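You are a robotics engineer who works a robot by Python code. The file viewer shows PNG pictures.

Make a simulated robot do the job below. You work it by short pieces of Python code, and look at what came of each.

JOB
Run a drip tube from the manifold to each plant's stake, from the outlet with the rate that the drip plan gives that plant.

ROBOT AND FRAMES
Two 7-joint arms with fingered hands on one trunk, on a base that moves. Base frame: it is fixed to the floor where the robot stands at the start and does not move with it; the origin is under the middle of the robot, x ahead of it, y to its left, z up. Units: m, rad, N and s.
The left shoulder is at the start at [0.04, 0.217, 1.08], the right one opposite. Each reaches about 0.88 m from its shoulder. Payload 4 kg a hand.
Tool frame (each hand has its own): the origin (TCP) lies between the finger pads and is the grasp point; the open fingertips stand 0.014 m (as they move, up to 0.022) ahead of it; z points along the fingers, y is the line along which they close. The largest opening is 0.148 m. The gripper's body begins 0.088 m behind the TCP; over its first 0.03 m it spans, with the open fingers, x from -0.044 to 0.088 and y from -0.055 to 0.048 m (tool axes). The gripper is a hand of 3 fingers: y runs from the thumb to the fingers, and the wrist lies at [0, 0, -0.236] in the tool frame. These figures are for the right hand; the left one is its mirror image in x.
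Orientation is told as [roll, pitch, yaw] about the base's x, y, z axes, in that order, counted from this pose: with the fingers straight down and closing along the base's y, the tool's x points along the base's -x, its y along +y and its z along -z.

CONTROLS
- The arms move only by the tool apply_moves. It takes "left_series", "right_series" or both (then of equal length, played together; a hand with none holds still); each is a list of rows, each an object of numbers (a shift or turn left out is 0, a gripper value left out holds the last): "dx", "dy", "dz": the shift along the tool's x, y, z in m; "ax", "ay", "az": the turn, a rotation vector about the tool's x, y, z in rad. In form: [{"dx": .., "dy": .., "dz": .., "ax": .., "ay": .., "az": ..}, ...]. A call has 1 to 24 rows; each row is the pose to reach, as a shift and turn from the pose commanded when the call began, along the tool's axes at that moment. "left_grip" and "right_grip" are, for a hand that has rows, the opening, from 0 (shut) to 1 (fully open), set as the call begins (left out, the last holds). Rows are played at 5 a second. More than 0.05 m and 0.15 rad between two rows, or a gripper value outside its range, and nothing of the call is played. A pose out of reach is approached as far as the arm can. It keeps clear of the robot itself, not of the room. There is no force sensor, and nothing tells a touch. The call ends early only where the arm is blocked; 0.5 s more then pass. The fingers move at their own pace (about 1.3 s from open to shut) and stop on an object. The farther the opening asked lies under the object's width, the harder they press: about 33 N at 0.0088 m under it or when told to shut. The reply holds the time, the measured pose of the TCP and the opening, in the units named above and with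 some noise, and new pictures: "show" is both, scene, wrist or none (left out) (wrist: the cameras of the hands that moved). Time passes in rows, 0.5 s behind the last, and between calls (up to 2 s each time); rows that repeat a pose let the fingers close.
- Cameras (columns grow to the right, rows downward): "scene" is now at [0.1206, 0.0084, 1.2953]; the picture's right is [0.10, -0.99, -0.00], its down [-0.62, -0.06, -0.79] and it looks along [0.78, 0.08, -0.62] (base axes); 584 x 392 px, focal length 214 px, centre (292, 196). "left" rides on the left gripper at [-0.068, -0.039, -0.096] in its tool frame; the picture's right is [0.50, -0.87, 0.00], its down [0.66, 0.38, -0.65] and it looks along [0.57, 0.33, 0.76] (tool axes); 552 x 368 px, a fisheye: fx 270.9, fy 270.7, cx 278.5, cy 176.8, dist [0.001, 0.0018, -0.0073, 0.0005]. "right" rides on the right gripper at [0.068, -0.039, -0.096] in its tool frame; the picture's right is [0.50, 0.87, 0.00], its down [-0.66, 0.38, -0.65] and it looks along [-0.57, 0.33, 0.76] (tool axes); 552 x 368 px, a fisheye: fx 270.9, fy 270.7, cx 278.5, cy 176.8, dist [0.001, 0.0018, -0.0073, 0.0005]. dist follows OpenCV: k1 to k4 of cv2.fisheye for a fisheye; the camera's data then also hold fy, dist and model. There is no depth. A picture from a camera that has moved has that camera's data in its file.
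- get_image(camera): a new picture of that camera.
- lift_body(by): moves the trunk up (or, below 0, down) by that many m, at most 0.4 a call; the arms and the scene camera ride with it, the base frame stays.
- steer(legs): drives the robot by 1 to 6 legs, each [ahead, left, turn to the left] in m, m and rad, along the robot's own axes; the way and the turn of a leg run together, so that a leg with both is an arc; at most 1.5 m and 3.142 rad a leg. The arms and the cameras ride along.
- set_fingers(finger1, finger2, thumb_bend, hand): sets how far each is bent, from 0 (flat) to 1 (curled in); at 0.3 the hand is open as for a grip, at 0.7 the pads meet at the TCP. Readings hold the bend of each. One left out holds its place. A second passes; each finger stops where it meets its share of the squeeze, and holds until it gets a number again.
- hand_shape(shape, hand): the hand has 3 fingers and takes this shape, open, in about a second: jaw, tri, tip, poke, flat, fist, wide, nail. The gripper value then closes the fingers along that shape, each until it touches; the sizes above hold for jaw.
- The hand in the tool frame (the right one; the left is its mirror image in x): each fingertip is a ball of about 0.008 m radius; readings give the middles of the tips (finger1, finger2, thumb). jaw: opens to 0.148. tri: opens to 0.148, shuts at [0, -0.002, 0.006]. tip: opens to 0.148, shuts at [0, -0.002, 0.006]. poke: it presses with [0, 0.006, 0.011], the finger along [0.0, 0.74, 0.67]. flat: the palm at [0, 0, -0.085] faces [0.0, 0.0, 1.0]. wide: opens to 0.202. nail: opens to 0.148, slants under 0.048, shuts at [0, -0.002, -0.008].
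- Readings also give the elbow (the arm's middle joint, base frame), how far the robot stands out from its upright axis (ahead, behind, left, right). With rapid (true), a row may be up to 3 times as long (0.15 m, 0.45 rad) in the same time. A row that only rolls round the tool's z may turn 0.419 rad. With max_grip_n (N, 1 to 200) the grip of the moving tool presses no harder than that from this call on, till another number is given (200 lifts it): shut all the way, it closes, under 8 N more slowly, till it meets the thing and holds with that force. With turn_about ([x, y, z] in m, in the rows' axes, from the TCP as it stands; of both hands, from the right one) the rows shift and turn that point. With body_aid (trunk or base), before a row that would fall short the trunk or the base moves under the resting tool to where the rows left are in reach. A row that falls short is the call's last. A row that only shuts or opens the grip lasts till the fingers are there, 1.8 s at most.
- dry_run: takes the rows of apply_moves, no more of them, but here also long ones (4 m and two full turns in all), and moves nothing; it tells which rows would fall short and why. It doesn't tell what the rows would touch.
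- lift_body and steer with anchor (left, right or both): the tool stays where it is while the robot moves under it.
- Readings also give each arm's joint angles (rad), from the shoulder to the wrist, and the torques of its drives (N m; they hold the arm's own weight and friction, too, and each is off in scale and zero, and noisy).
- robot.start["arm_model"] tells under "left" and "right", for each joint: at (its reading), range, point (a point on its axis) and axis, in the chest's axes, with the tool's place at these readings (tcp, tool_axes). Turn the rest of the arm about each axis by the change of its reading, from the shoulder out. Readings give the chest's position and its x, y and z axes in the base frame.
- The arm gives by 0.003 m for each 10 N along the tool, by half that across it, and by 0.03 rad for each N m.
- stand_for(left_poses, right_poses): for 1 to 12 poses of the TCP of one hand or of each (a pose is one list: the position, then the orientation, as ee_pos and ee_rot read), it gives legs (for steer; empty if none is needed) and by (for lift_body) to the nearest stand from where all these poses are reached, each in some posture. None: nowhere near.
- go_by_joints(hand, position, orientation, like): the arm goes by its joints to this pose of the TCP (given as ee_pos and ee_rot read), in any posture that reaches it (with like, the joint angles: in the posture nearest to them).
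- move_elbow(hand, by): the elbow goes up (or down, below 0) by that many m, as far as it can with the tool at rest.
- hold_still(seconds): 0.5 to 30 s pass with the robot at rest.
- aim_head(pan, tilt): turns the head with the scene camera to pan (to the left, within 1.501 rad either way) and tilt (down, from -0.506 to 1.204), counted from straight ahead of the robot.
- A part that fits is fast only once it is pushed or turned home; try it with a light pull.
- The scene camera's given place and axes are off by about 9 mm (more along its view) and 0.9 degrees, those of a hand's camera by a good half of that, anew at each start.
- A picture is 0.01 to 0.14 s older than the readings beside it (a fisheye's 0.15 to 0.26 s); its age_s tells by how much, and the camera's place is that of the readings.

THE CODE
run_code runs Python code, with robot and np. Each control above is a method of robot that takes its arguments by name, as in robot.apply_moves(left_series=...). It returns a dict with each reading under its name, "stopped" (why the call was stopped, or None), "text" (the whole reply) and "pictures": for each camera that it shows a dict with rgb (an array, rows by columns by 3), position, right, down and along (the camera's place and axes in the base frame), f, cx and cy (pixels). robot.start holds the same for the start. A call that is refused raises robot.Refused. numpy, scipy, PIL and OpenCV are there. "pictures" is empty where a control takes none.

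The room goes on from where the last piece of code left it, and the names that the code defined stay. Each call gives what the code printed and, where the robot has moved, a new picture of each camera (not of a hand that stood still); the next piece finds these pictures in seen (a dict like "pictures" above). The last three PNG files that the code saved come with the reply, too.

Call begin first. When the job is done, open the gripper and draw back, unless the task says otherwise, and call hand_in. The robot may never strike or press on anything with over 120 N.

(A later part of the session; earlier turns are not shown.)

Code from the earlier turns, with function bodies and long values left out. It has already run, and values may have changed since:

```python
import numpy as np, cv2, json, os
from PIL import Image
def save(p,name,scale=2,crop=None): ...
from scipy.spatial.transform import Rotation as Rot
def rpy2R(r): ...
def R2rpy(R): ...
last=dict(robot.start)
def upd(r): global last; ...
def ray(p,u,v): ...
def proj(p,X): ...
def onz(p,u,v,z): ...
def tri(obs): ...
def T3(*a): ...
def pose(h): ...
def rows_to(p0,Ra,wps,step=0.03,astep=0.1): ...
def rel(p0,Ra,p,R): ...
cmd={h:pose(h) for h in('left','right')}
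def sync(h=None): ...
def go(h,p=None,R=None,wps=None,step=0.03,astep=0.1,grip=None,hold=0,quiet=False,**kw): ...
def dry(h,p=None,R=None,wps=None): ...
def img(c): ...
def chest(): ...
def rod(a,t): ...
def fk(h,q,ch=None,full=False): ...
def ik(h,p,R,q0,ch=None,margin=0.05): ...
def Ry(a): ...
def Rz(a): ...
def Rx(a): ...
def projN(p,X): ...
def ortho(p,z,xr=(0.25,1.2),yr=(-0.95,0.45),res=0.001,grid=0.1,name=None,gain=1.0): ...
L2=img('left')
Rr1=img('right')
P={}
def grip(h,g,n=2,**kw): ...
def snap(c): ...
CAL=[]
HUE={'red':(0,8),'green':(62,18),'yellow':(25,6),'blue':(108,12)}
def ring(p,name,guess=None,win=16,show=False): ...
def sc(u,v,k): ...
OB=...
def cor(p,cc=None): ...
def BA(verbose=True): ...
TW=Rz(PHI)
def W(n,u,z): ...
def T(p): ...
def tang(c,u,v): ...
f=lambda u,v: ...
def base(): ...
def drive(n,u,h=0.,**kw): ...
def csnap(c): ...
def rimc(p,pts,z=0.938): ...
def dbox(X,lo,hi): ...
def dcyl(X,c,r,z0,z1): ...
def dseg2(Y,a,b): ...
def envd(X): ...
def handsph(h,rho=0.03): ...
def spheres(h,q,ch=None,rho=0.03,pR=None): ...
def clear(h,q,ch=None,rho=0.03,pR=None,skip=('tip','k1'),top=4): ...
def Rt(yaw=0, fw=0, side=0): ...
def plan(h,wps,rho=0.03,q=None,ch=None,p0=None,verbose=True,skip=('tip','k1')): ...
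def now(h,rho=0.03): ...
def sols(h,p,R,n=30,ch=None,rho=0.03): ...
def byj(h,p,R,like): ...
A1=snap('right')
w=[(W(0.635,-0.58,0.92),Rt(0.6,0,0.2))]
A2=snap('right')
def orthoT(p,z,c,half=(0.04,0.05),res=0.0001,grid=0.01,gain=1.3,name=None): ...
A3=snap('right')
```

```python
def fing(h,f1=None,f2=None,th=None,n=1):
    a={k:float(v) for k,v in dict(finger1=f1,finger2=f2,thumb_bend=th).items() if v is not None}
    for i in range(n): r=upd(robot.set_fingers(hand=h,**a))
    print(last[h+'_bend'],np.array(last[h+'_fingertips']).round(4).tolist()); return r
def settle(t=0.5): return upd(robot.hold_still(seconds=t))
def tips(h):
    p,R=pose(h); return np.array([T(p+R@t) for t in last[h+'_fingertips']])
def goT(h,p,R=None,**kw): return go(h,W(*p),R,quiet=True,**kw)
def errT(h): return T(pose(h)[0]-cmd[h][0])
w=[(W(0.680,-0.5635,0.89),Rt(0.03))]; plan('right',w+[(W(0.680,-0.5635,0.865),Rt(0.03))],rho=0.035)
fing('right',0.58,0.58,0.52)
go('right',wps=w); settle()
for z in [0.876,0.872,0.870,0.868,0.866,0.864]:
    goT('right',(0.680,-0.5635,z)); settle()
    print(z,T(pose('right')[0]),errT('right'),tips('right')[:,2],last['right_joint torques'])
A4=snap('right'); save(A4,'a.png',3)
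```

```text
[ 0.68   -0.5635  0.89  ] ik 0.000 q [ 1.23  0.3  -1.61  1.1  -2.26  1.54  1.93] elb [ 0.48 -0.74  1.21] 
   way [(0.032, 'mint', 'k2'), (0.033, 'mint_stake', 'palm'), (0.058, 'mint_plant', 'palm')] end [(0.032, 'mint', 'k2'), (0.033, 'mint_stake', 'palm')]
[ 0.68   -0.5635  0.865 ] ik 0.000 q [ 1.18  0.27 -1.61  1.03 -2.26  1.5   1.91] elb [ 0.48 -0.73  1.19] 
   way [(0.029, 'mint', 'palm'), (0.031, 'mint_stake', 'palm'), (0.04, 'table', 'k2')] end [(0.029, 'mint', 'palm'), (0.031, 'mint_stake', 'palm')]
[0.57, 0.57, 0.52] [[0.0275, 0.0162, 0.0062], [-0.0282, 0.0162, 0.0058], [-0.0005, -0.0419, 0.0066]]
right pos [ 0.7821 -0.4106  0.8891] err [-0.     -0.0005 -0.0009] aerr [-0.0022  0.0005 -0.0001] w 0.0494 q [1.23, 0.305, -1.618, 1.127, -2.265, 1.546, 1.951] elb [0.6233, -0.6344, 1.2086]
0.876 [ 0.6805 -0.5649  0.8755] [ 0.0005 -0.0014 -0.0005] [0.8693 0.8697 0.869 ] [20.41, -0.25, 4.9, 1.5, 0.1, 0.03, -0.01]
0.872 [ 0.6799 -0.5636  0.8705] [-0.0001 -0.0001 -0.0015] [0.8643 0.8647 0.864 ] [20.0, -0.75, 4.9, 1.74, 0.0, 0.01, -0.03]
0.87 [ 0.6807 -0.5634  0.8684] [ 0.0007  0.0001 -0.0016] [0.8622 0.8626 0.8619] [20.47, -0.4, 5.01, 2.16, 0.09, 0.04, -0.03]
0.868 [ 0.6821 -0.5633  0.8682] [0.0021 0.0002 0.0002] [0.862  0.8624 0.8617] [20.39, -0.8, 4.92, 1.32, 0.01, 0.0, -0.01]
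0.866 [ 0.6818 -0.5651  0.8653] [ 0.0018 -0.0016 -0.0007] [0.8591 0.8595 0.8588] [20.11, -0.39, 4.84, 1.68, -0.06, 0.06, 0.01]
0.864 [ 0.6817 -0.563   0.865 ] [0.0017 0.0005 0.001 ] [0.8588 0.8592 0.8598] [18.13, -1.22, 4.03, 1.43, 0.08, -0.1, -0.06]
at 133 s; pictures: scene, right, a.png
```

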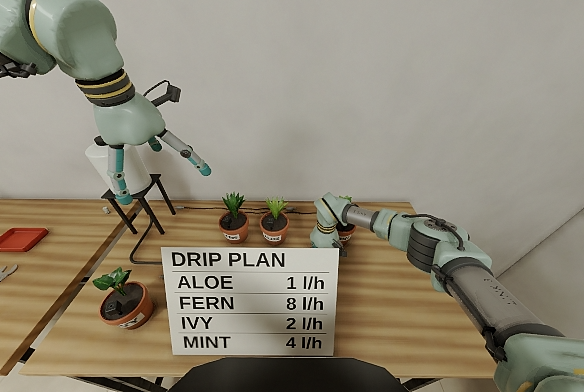

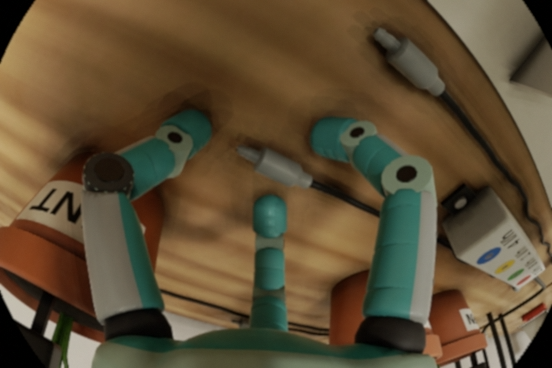

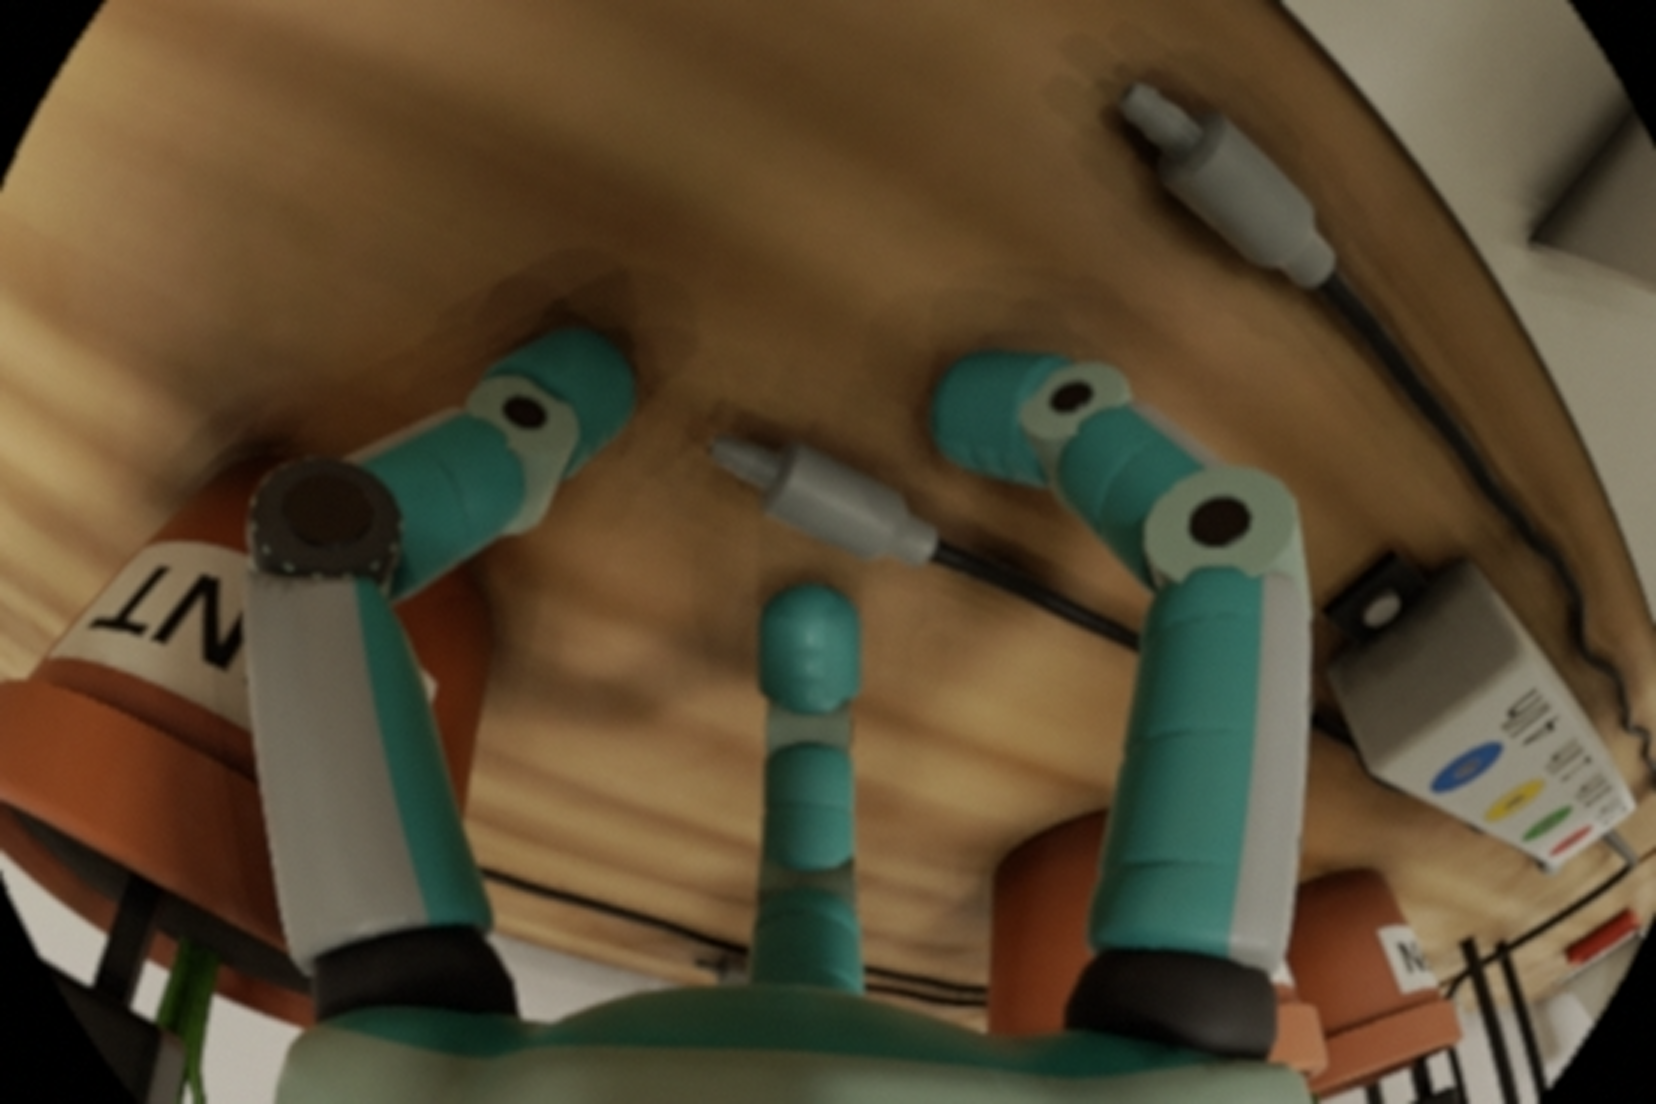

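```python
goT('right',(0.680,-0.5635,0.866),max_grip_n=15); settle()
fing('right',0.62,0.62)
fing('right',0.72,0.72); settle(1)
print(tips('right'),last['right_fingertips'])
A5=snap('right')
goT('right',(0.675,-0.5635,0.885),step=0.01); settle()
print(last['right_fingertips'])
A6=snap('right')
Image.fromarray(cv2.resize(np.vstack([A5['rgb'][60:260,130:430],A6['rgb'][60:260,130:430]]),None,fx=4,fy=4,interpolation=cv2.INTER_CUBIC)).save('a.png')
```

```text
[0.58, 0.62, 0.52] [[0.0257, 0.0148, 0.0066], [-0.0192, 0.0124, 0.0056], [-0.0005, -0.0408, 0.0052]]
[0.59, 0.71, 0.52] [[0.0229, 0.0131, 0.0077], [-0.006, 0.0044, 0.0042], [-0.0005, -0.0408, 0.0052]]
[[ 0.6568 -0.5497  0.8592]
 [ 0.6836 -0.5597  0.8629]
 [ 0.6816 -0.6029  0.8616]] [[0.0229, 0.0131, 0.0077], [-0.0037, 0.0024, 0.0039], [-0.0005, -0.0408, 0.0052]]
[[0.0208, 0.0114, 0.0084], [-0.0037, 0.0024, 0.0039], [-0.0005, -0.0408, 0.0052]]
at 139 s; pictures: scene, right, a.png
```

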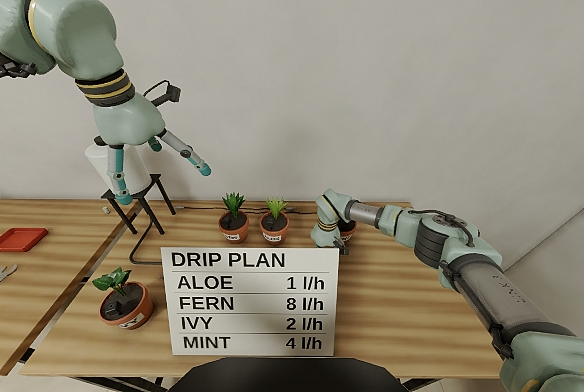

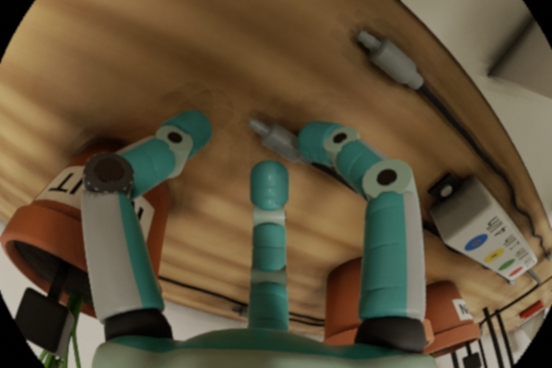

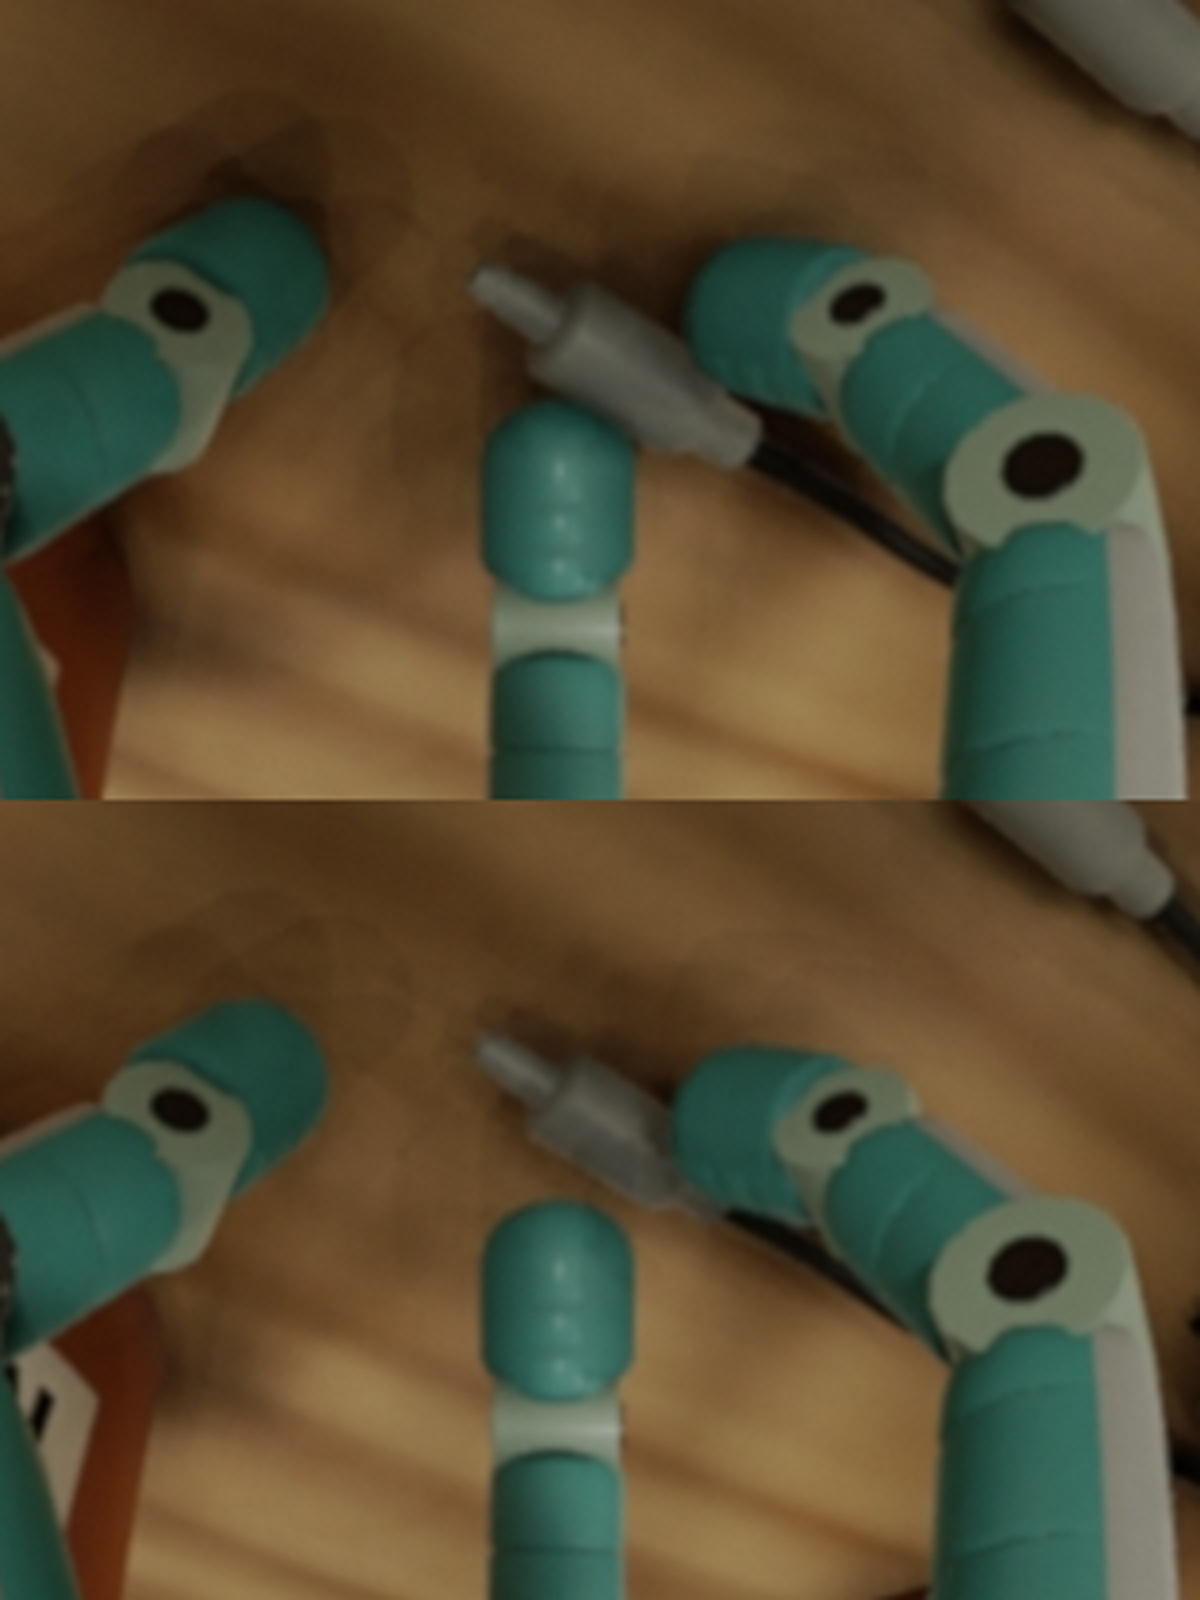

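```python
fing('right',0.6,0.6,0.52,n=2)
goT('right',(0.670,-0.5635,0.88)); settle()
A7=csnap('right'); orthoT(A7,0.858,(0.67,-0.556),(0.035,0.05),name='a.png'); print(tips('right'))
```

```text
[0.6, 0.6, 0.52] [[0.023, 0.0131, 0.0056], [-0.0215, 0.0133, 0.0057], [-0.0005, -0.0408, 0.0052]]
[[ 0.6465 -0.5497  0.8741]
 [ 0.691  -0.5483  0.8741]
 [ 0.6714 -0.6029  0.8747]]
at 142 s; pictures: scene, right, a.png
```

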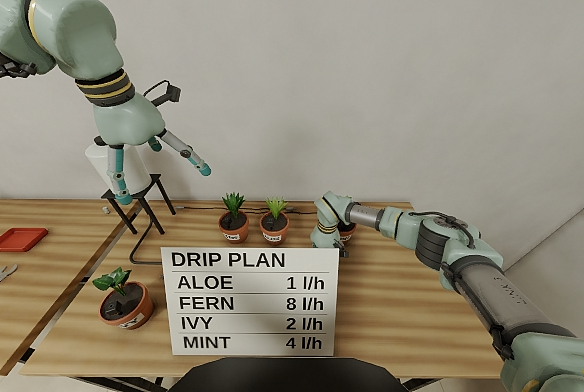

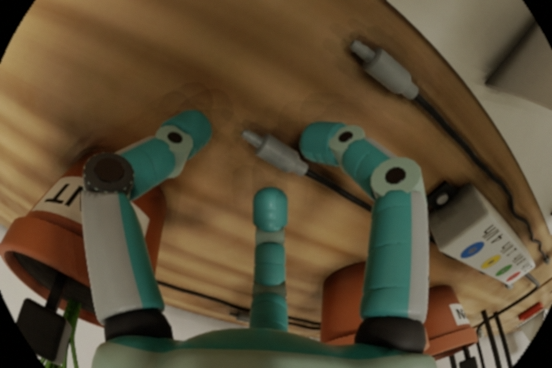

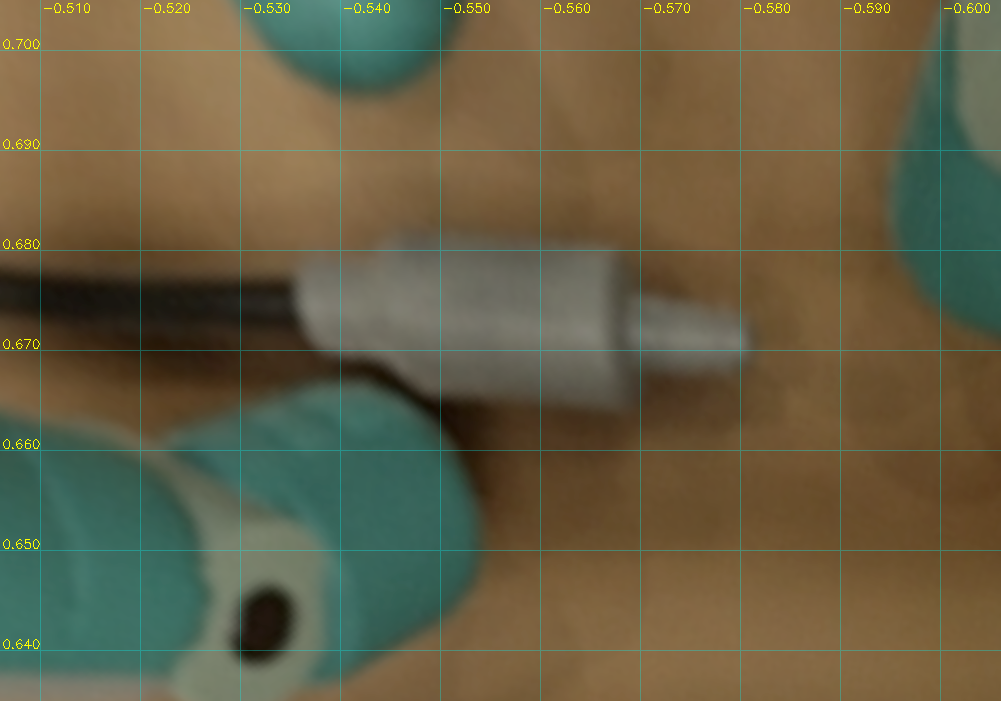

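```python
def goP(h,p,R=None,tol=0.0007,n=4,**kw):
    tgt=W(*p); R=cmd[h][1] if R is None else R
    go(h,tgt,R,quiet=True,**kw); settle()
    for i in range(n):
        e=pose(h)[0]-tgt
        if np.linalg.norm(e)<tol: break
        go(h,cmd[h][0]-0.6*e,R,quiet=True,hold=1)
    return T(pose(h)[0]-tgt)
print(goP('right',(0.672,-0.5625,0.8675),Rt(-0.078)),tips('right'))
for b in (0.62,0.64,0.67,0.72): fing('right',b,b)
settle(1); print(tips('right'),last['right_fingertips'])
A5=snap('right')
goT('right',(0.670,-0.5625,0.89),step=0.008); settle()
print(last['right_fingertips'])
A6=snap('right')
def crops(ps,box=(130,60,430,260),k=4,name='a.png',cols=1,gain=1.25):
    x0,y0,x1,y1=box; L=[p['rgb'][y0:y1,x0:x1] for p in ps]
    while len(L)%cols: L.append(L[0]*0)
    im=np.vstack([np.hstack(L[i:i+cols]) for i in range(0,len(L),cols)])
    im=np.clip(255*(im/255.)**(1/gain),0,255).astype(np.uint8)
    Image.fromarray(cv2.resize(im,None,fx=k,fy=k,interpolation=cv2.INTER_CUBIC)).save(name)
crops([A5,A6],k=3,cols=2)
```

```text
[ 0.0002  0.0004 -0.0005] [[ 0.6503 -0.5473  0.8613]
 [ 0.6946 -0.5506  0.8612]
 [ 0.6695 -0.6029  0.862 ]]
[0.62, 0.62, 0.52] [[0.0202, 0.0114, 0.0055], [-0.0205, 0.0121, 0.0056], [-0.0005, -0.0408, 0.0052]]
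[0.64, 0.64, 0.52] [[0.0168, 0.0098, 0.0061], [-0.0167, 0.0102, 0.006], [-0.0005, -0.0408, 0.0052]]
[0.67, 0.67, 0.52] [[0.0124, 0.0058, 0.0056], [-0.0123, 0.0052, 0.0059], [-0.0005, -0.0408, 0.0052]]
[0.66, 0.68, 0.52] [[0.0137, 0.0046, 0.0066], [-0.0117, 0.0054, 0.0073], [-0.0005, -0.0408, 0.0052]]
[[ 0.6584 -0.5562  0.8618]
 [ 0.6838 -0.5574  0.8611]
 [ 0.669  -0.6026  0.8634]] [[0.0137, 0.0046, 0.0066], [-0.0117, 0.0054, 0.0073], [-0.0005, -0.0408, 0.0052]]
[[0.0137, 0.0046, 0.0066], [-0.0117, 0.0054, 0.0073], [-0.0005, -0.0408, 0.0052]]
at 150 s; pictures: scene, right, a.png
```

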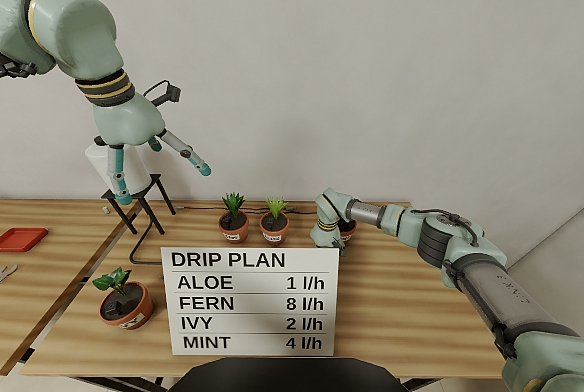

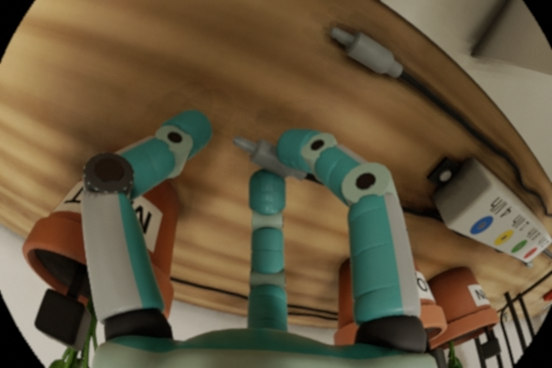

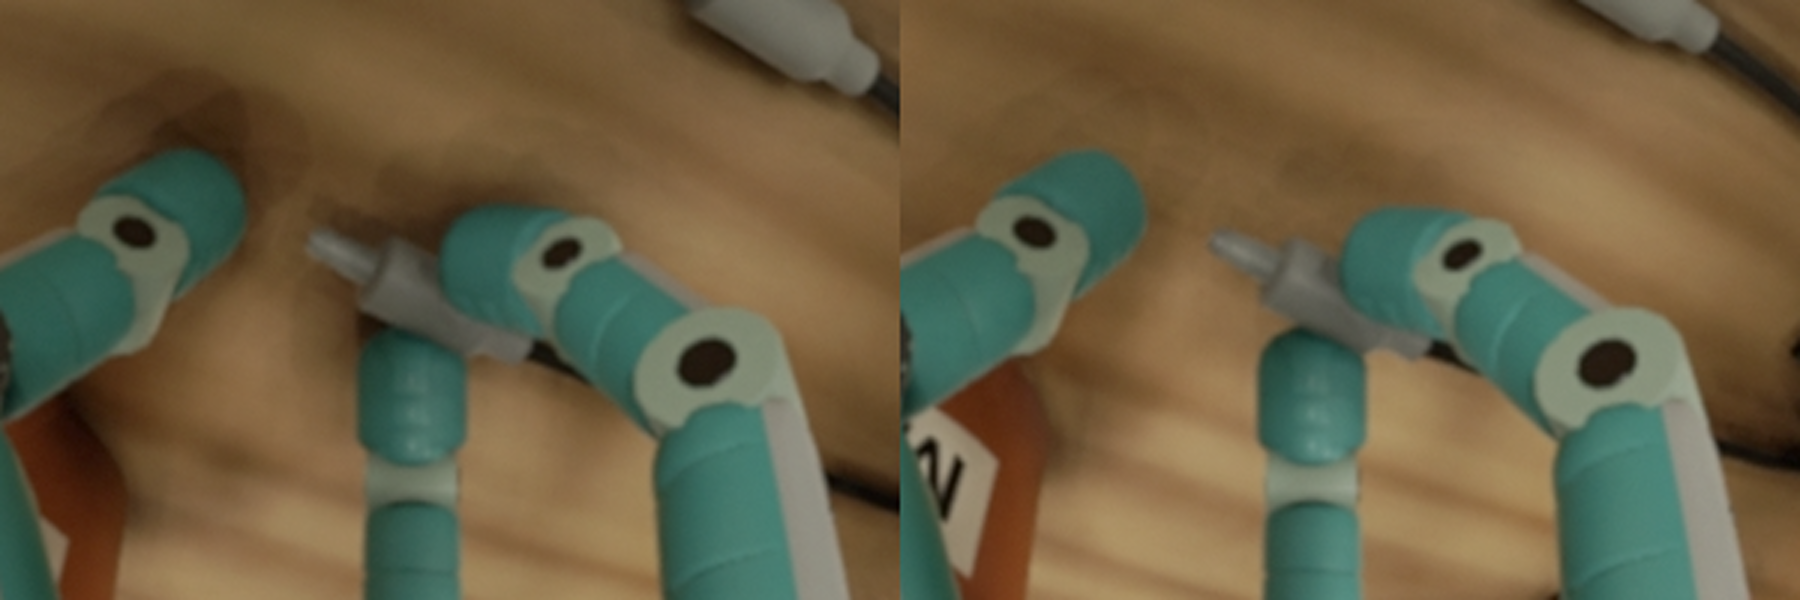

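```python
w=[(W(0.655,-0.5635,0.95),Rt(-0.078)),(W(0.645,-0.56,1.02),Rt(-0.078))]
plan('right',w); go('right',wps=w,step=0.02); settle(); A8=snap('right')
def campose(h,cpos,target,upv):
    # tool pose that puts the hand camera at cpos looking at target; upv = wished direction of picture-up (all table frame)
    sx=1 if h=='right' else -1
    Mt=np.array([[0.5,sx*0.866,0],[-sx*0.655,0.378,-0.654],[-sx*0.566,0.327,0.756]]).T
    Mt=Rot.from_matrix(Mt).as_matrix()
    a=np.array(target,float)-cpos; a/=np.linalg.norm(a); d=-np.array(upv,float); d-=a*(d@a); d/=np.linalg.norm(d); r=np.cross(d,a)
    R=TW@np.array([r,d,a]).T@Mt.T
    return W(*cpos)-R@np.array([sx*0.068,-0.039,-0.096]),R
p,R=campose('left',np.array([0.66,-0.25,1.27]),[0.66,-0.46,0.95],[0.6,-1,0]); print(T(p),TW.T@R)
plan('left',[(p,R)],rho=0.082,skip=())
```

```text
[ 0.655  -0.5635  0.95  ] ik 0.000 q [ 1.31  0.39 -1.6   1.37 -2.28  1.67  2.14] elb [ 0.48 -0.78  1.24] 
   way [(0.049, 'sign', 'cam'), (0.066, 'mint_stake', 'k2'), (0.073, 'mint', 'k2')] end [(0.049, 'sign', 'cam'), (0.066, 'mint_stake', 'k2')]
[ 0.645 -0.56   1.02 ] ik 0.000 q [ 1.44  0.43 -1.59  1.5  -2.24  1.79  2.17] elb [ 0.49 -0.79  1.28] 
   way [(0.026, 'sign', 'cam'), (0.092, 'strut', 'k2'), (0.101, 'mint_stake', 'k2')] end [(0.026, 'sign', 'cam'), (0.092, 'strut', 'k2')]
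right pos [ 0.7484 -0.4143  1.0198] err [ 0.0012 -0.0004 -0.0002] aerr [-0.004  -0.0005 -0.0021] w 0.0336 q [1.445, 0.429, -1.592, 1.513, -2.25, 1.801, 2.176] elb [0.6378, -0.6761, 1.2861]
[ 0.6618 -0.3205  1.1681] [[-0.7882  0.4831  0.3813]
 [-0.1095  0.4995 -0.8594]
 [-0.6056 -0.7191 -0.3408]]
[ 0.6618 -0.3205  1.1681] ik 0.000 q [ 1.    0.94 -1.01  1.82 -1.4   0.74 -1.59] elb [0.35 0.05 1.22] 
   way [(0.059, 'sign', 'tip'), (0.128, 'strut', 'tip'), (0.182, 'fern_plant', 'tip')] end [(0.073, 'sign', 'k2'), (0.123, 'ivy_plant', 'fore2')]
at 152 s; pictures: scene, right
```

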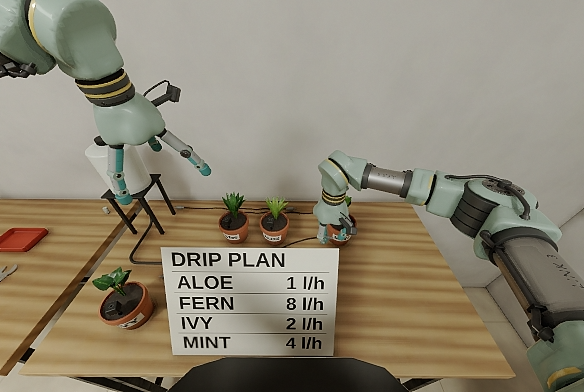

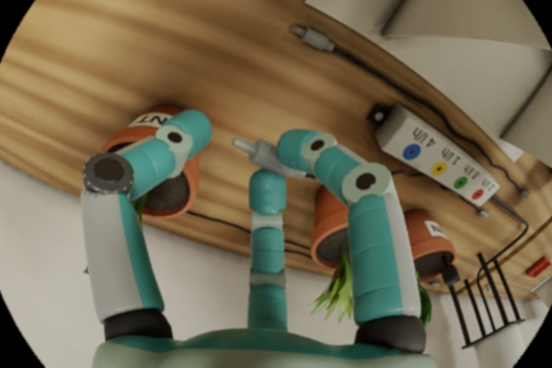

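```python
def sgo(h,wps,rho=0.03,minc=0.015,skip=('tip','k1'),verbose=False,**kw):
    q=np.array(last[h+'_joint angles']); a,B=cmd[h]; worst=(9,);em=0
    for p,R in rows_to(a,B,wps,0.03,0.15):
        q,e=ik(h,p,R,q); em=max(em,e); c=clear(h,q,None,rho,(p,R),skip)
        if c[0][0]<worst[0]: worst=c[0]
    if worst[0]<minc or em>0.004:
        raise Exception('not moved: clearance %s ik %.3f q %s'%(worst,em,q.round(2)))
    r=go(h,wps=wps,quiet=True,**kw)
    print(h,T(pose(h)[0]),'err',errT(h),'q',last[h+'_joint angles'],'way',worst,'now',clear(h,last[h+'_joint angles'],None,rho,pose(h),skip)[0])
    return r
sgo('left',[(p,R)],rho=0.082,skip=()); settle()
B1=csnap('left'); save(B1,'a.png',3); s=csnap('scene'); save(s,'b.png',6,(220,150,400,270))
```

```text
left [ 0.6623 -0.3159  1.1683] err [0.0005 0.0045 0.0002] q [0.995, 0.963, -1.005, 1.82, -1.372, 0.737, -1.618] way (0.059, 'sign', 'tip') now (0.074, 'sign', 'k2')
at 156 s; pictures: scene, left, a.png, b.png
```

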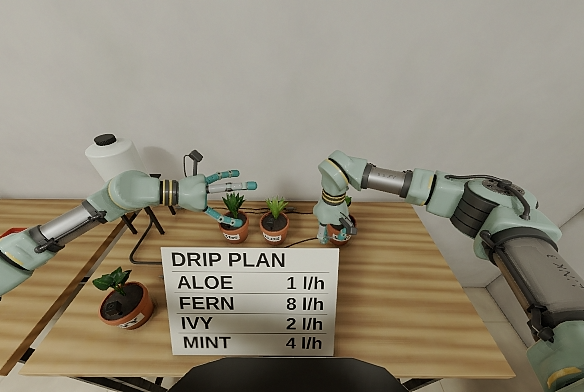

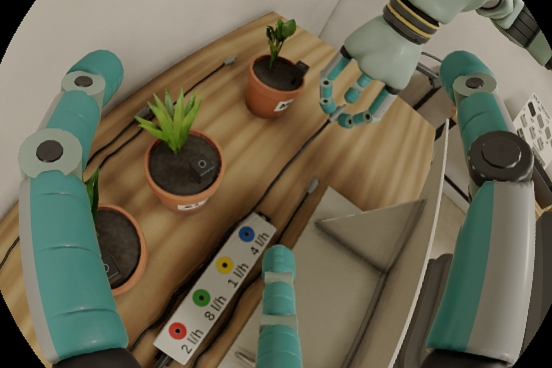

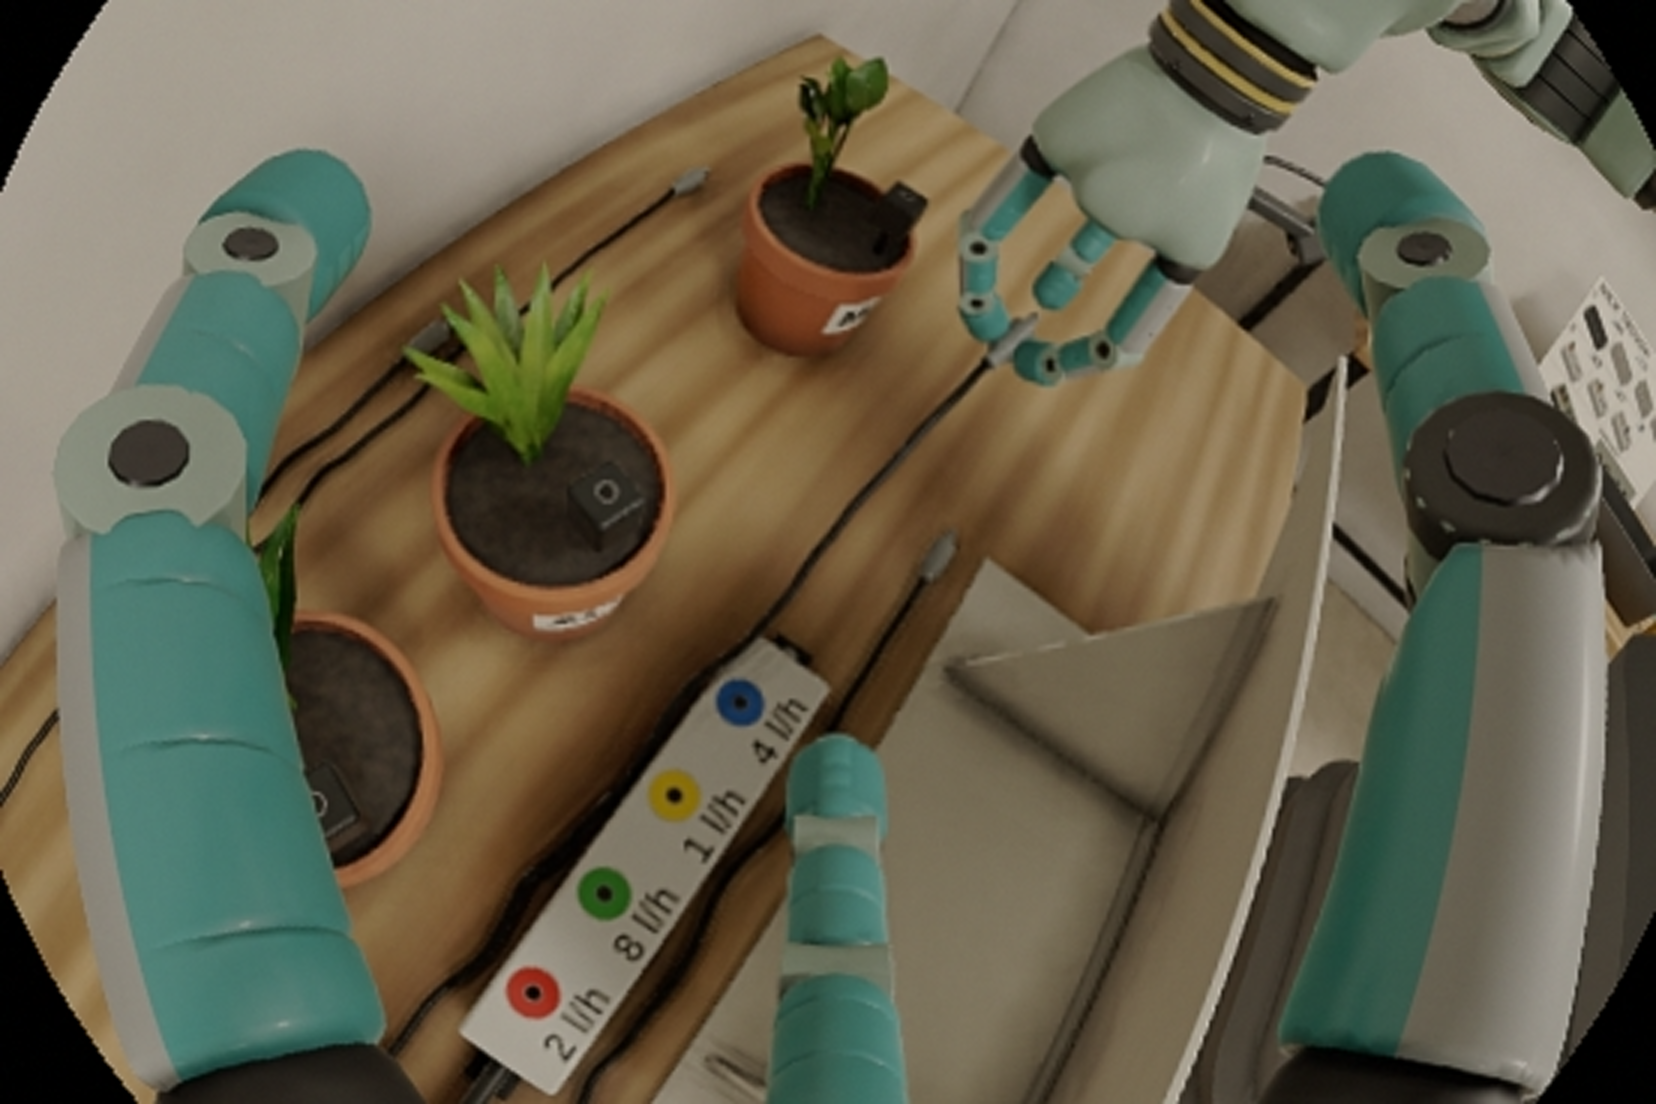

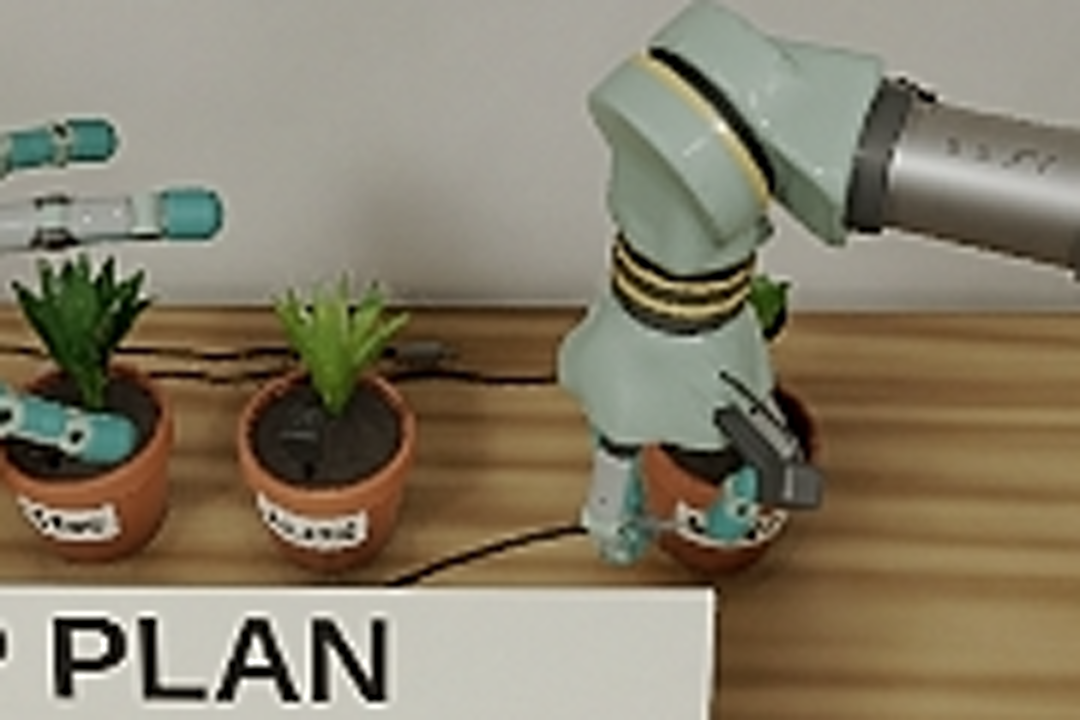

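```python
def unit(a): a=np.array(a,float); return a/np.linalg.norm(a)
def frameA(d,roll=0.):
    d=unit(d); y=-d; z=np.array([0,0,-1.]); z=unit(z-y*(z@y)); x=np.cross(y,z)
    return TW@np.array([x,y,z]).T@Ry(roll)
def frameB(dW,upW,beta):
    # dW plug direction, upW direction the thumb should lie in (base frame); tool tipped by beta toward -up
    d=unit(dW); up=unit(upW-d*(upW@d)); z=d*np.cos(beta)-up*np.sin(beta); y=-(up*np.cos(beta)+d*np.sin(beta))
    return np.array([np.cross(y,z),y,z]).T
def hh(qL,qR,pL,pR,rl=0.03,rr=0.015,top=4):
    A=spheres('left',qL,None,rl,pL); B=spheres('right',qR,None,rr,pR)
    return sorted((round(float(np.linalg.norm(a[0]-b[0])-a[1]-b[1]),4),'L'+a[2],'R'+b[2]) for a in A for b in B)[:top]
d=unit([0.2,-0.95,-0.2]); RA=frameA(d); H=W(0.67,-0.52,1.20)
qR=plan('right',[(W(0.66,-0.55,1.1),Rt(0)),(H,RA)],rho=0.015)
RB=frameB(TW@d,-RA[:,2],0.25); pB=H+RA@np.array([0,0.02,0.009])-RB@np.array([0,0,0.006])
qL=plan('left',[(pB-RB[:,2]*0.12,RB),(pB,RB)])
print(hh(qL,qR,(pB,RB),(H,RA),rl=0.015,top=10))
crops([A6,A8],box=(210,110,340,210),k=6,cols=2)
```

```text
[ 0.66 -0.55  1.1 ] ik 0.000 q [ 1.59  0.39 -1.59  1.43 -2.16  1.9   2.  ] elb [ 0.49 -0.77  1.34] 
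   way [(0.042, 'sign', 'cam'), (0.109, 'strut', 'k2'), (0.113, 'mint_plant', 'k2')] end [(0.081, 'sign', 'k2'), (0.138, 'strut', 'k2')]
[ 0.67 -0.52  1.2 ] ik 0.000 q [ 1.71  0.37 -1.48  1.29 -1.97  1.96  1.67] elb [ 0.49 -0.77  1.38] 
   way [(0.096, 'sign', 'k2'), (0.157, 'mint_plant', 'k2'), (0.161, 'strut', 'k2')] end [(0.147, 'sign', 'k2'), (0.203, 'mint_plant', 'k2')]
[ 0.6423 -0.3882  1.2504] ik 0.000 q [ 1.33  0.81 -1.13  1.78 -1.42  1.01 -0.84] elb [0.41 0.01 1.28] 
   way [(0.085, 'sign', 'k2'), (0.141, 'ivy_plant', 'elbow'), (0.163, 'strut', 'palm')] end [(0.13, 'sign', 'k2'), (0.163, 'ivy_plant', 'elbow')]
[ 0.6645 -0.4938  1.1978] ik 0.000 q [ 1.29  0.56 -1.23  1.67 -1.59  0.85 -0.68] elb [ 0.46 -0.06  1.25] 
   way [(0.086, 'sign', 'fore2'), (0.135, 'ivy_plant', 'elbow'), (0.161, 'aloe_plant', 'k2')] end [(0.086, 'sign', 'fore2'), (0.135, 'ivy_plant', 'elbow')]
[(0.0016, 'Ltip', 'Rtip'), (0.0016, 'Ltip', 'Rtip'), (0.0035, 'Ltip', 'Rtip'), (0.0035, 'Ltip', 'Rtip'), (0.009, 'Ltip', 'Rk1'), (0.009, 'Ltip', 'Rk1'), (0.0117, 'Lk1', 'Rk1'), (0.0117, 'Lk1', 'Rk1'), (0.0133, 'Ltip', 'Rk1'), (0.0133, 'Ltip', 'Rk1')]
at 156 s; pictures: a.png
```

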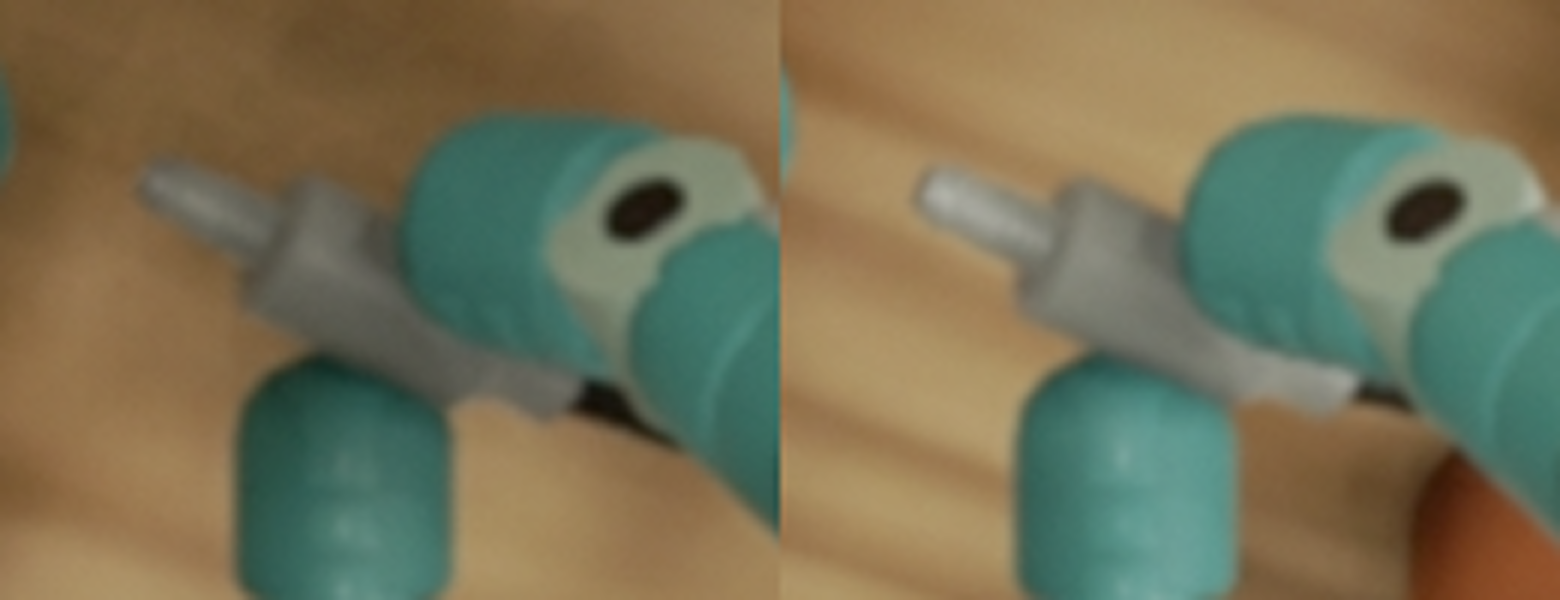

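```python
sgo('left',[(pB-RB[:,2]*0.16+np.array([0,0,0.03]),RB)],rho=0.06,grip=0.4)
go('right',quiet=True,max_grip_n=25); fing('right',0.73,0.73)
sgo('right',[(W(0.66,-0.55,1.1),Rt(0)),(H,RA)],rho=0.015,step=0.02); settle()
print(last['right_fingertips'])
a=csnap('right'); b=csnap('left'); s=csnap('scene'); save(b,'a.png',3); save(s,'b.png',5,(200,80,420,270)); crops([A8,a],box=(210,110,340,210),k=6,cols=2,name='c.png')
```

```text
left [ 0.6343 -0.3505  1.2979] err [-0.0006  0.0025  0.    ] q [1.401, 0.883, -1.073, 1.778, -1.358, 1.129, -0.881] way (0.077, 'sign', 'k2') now (0.163, 'sign', 'k2')
[0.68, 0.69, 0.52] [[0.0111, 0.0025, 0.0059], [-0.0099, 0.0023, 0.0045], [-0.0005, -0.0408, 0.0052]]
right [ 0.6728 -0.5204  1.2011] err [ 0.0028 -0.0004  0.0011] q [1.724, 0.368, -1.485, 1.288, -1.958, 1.958, 1.677] way (0.042, 'sign', 'cam') now (0.15, 'sign', 'k2')
[[0.0111, 0.0025, 0.0059], [-0.0099, 0.0023, 0.0045], [-0.0005, -0.0408, 0.0052]]
at 163 s; pictures: scene, right, left, a.png, b.png, c.png
```

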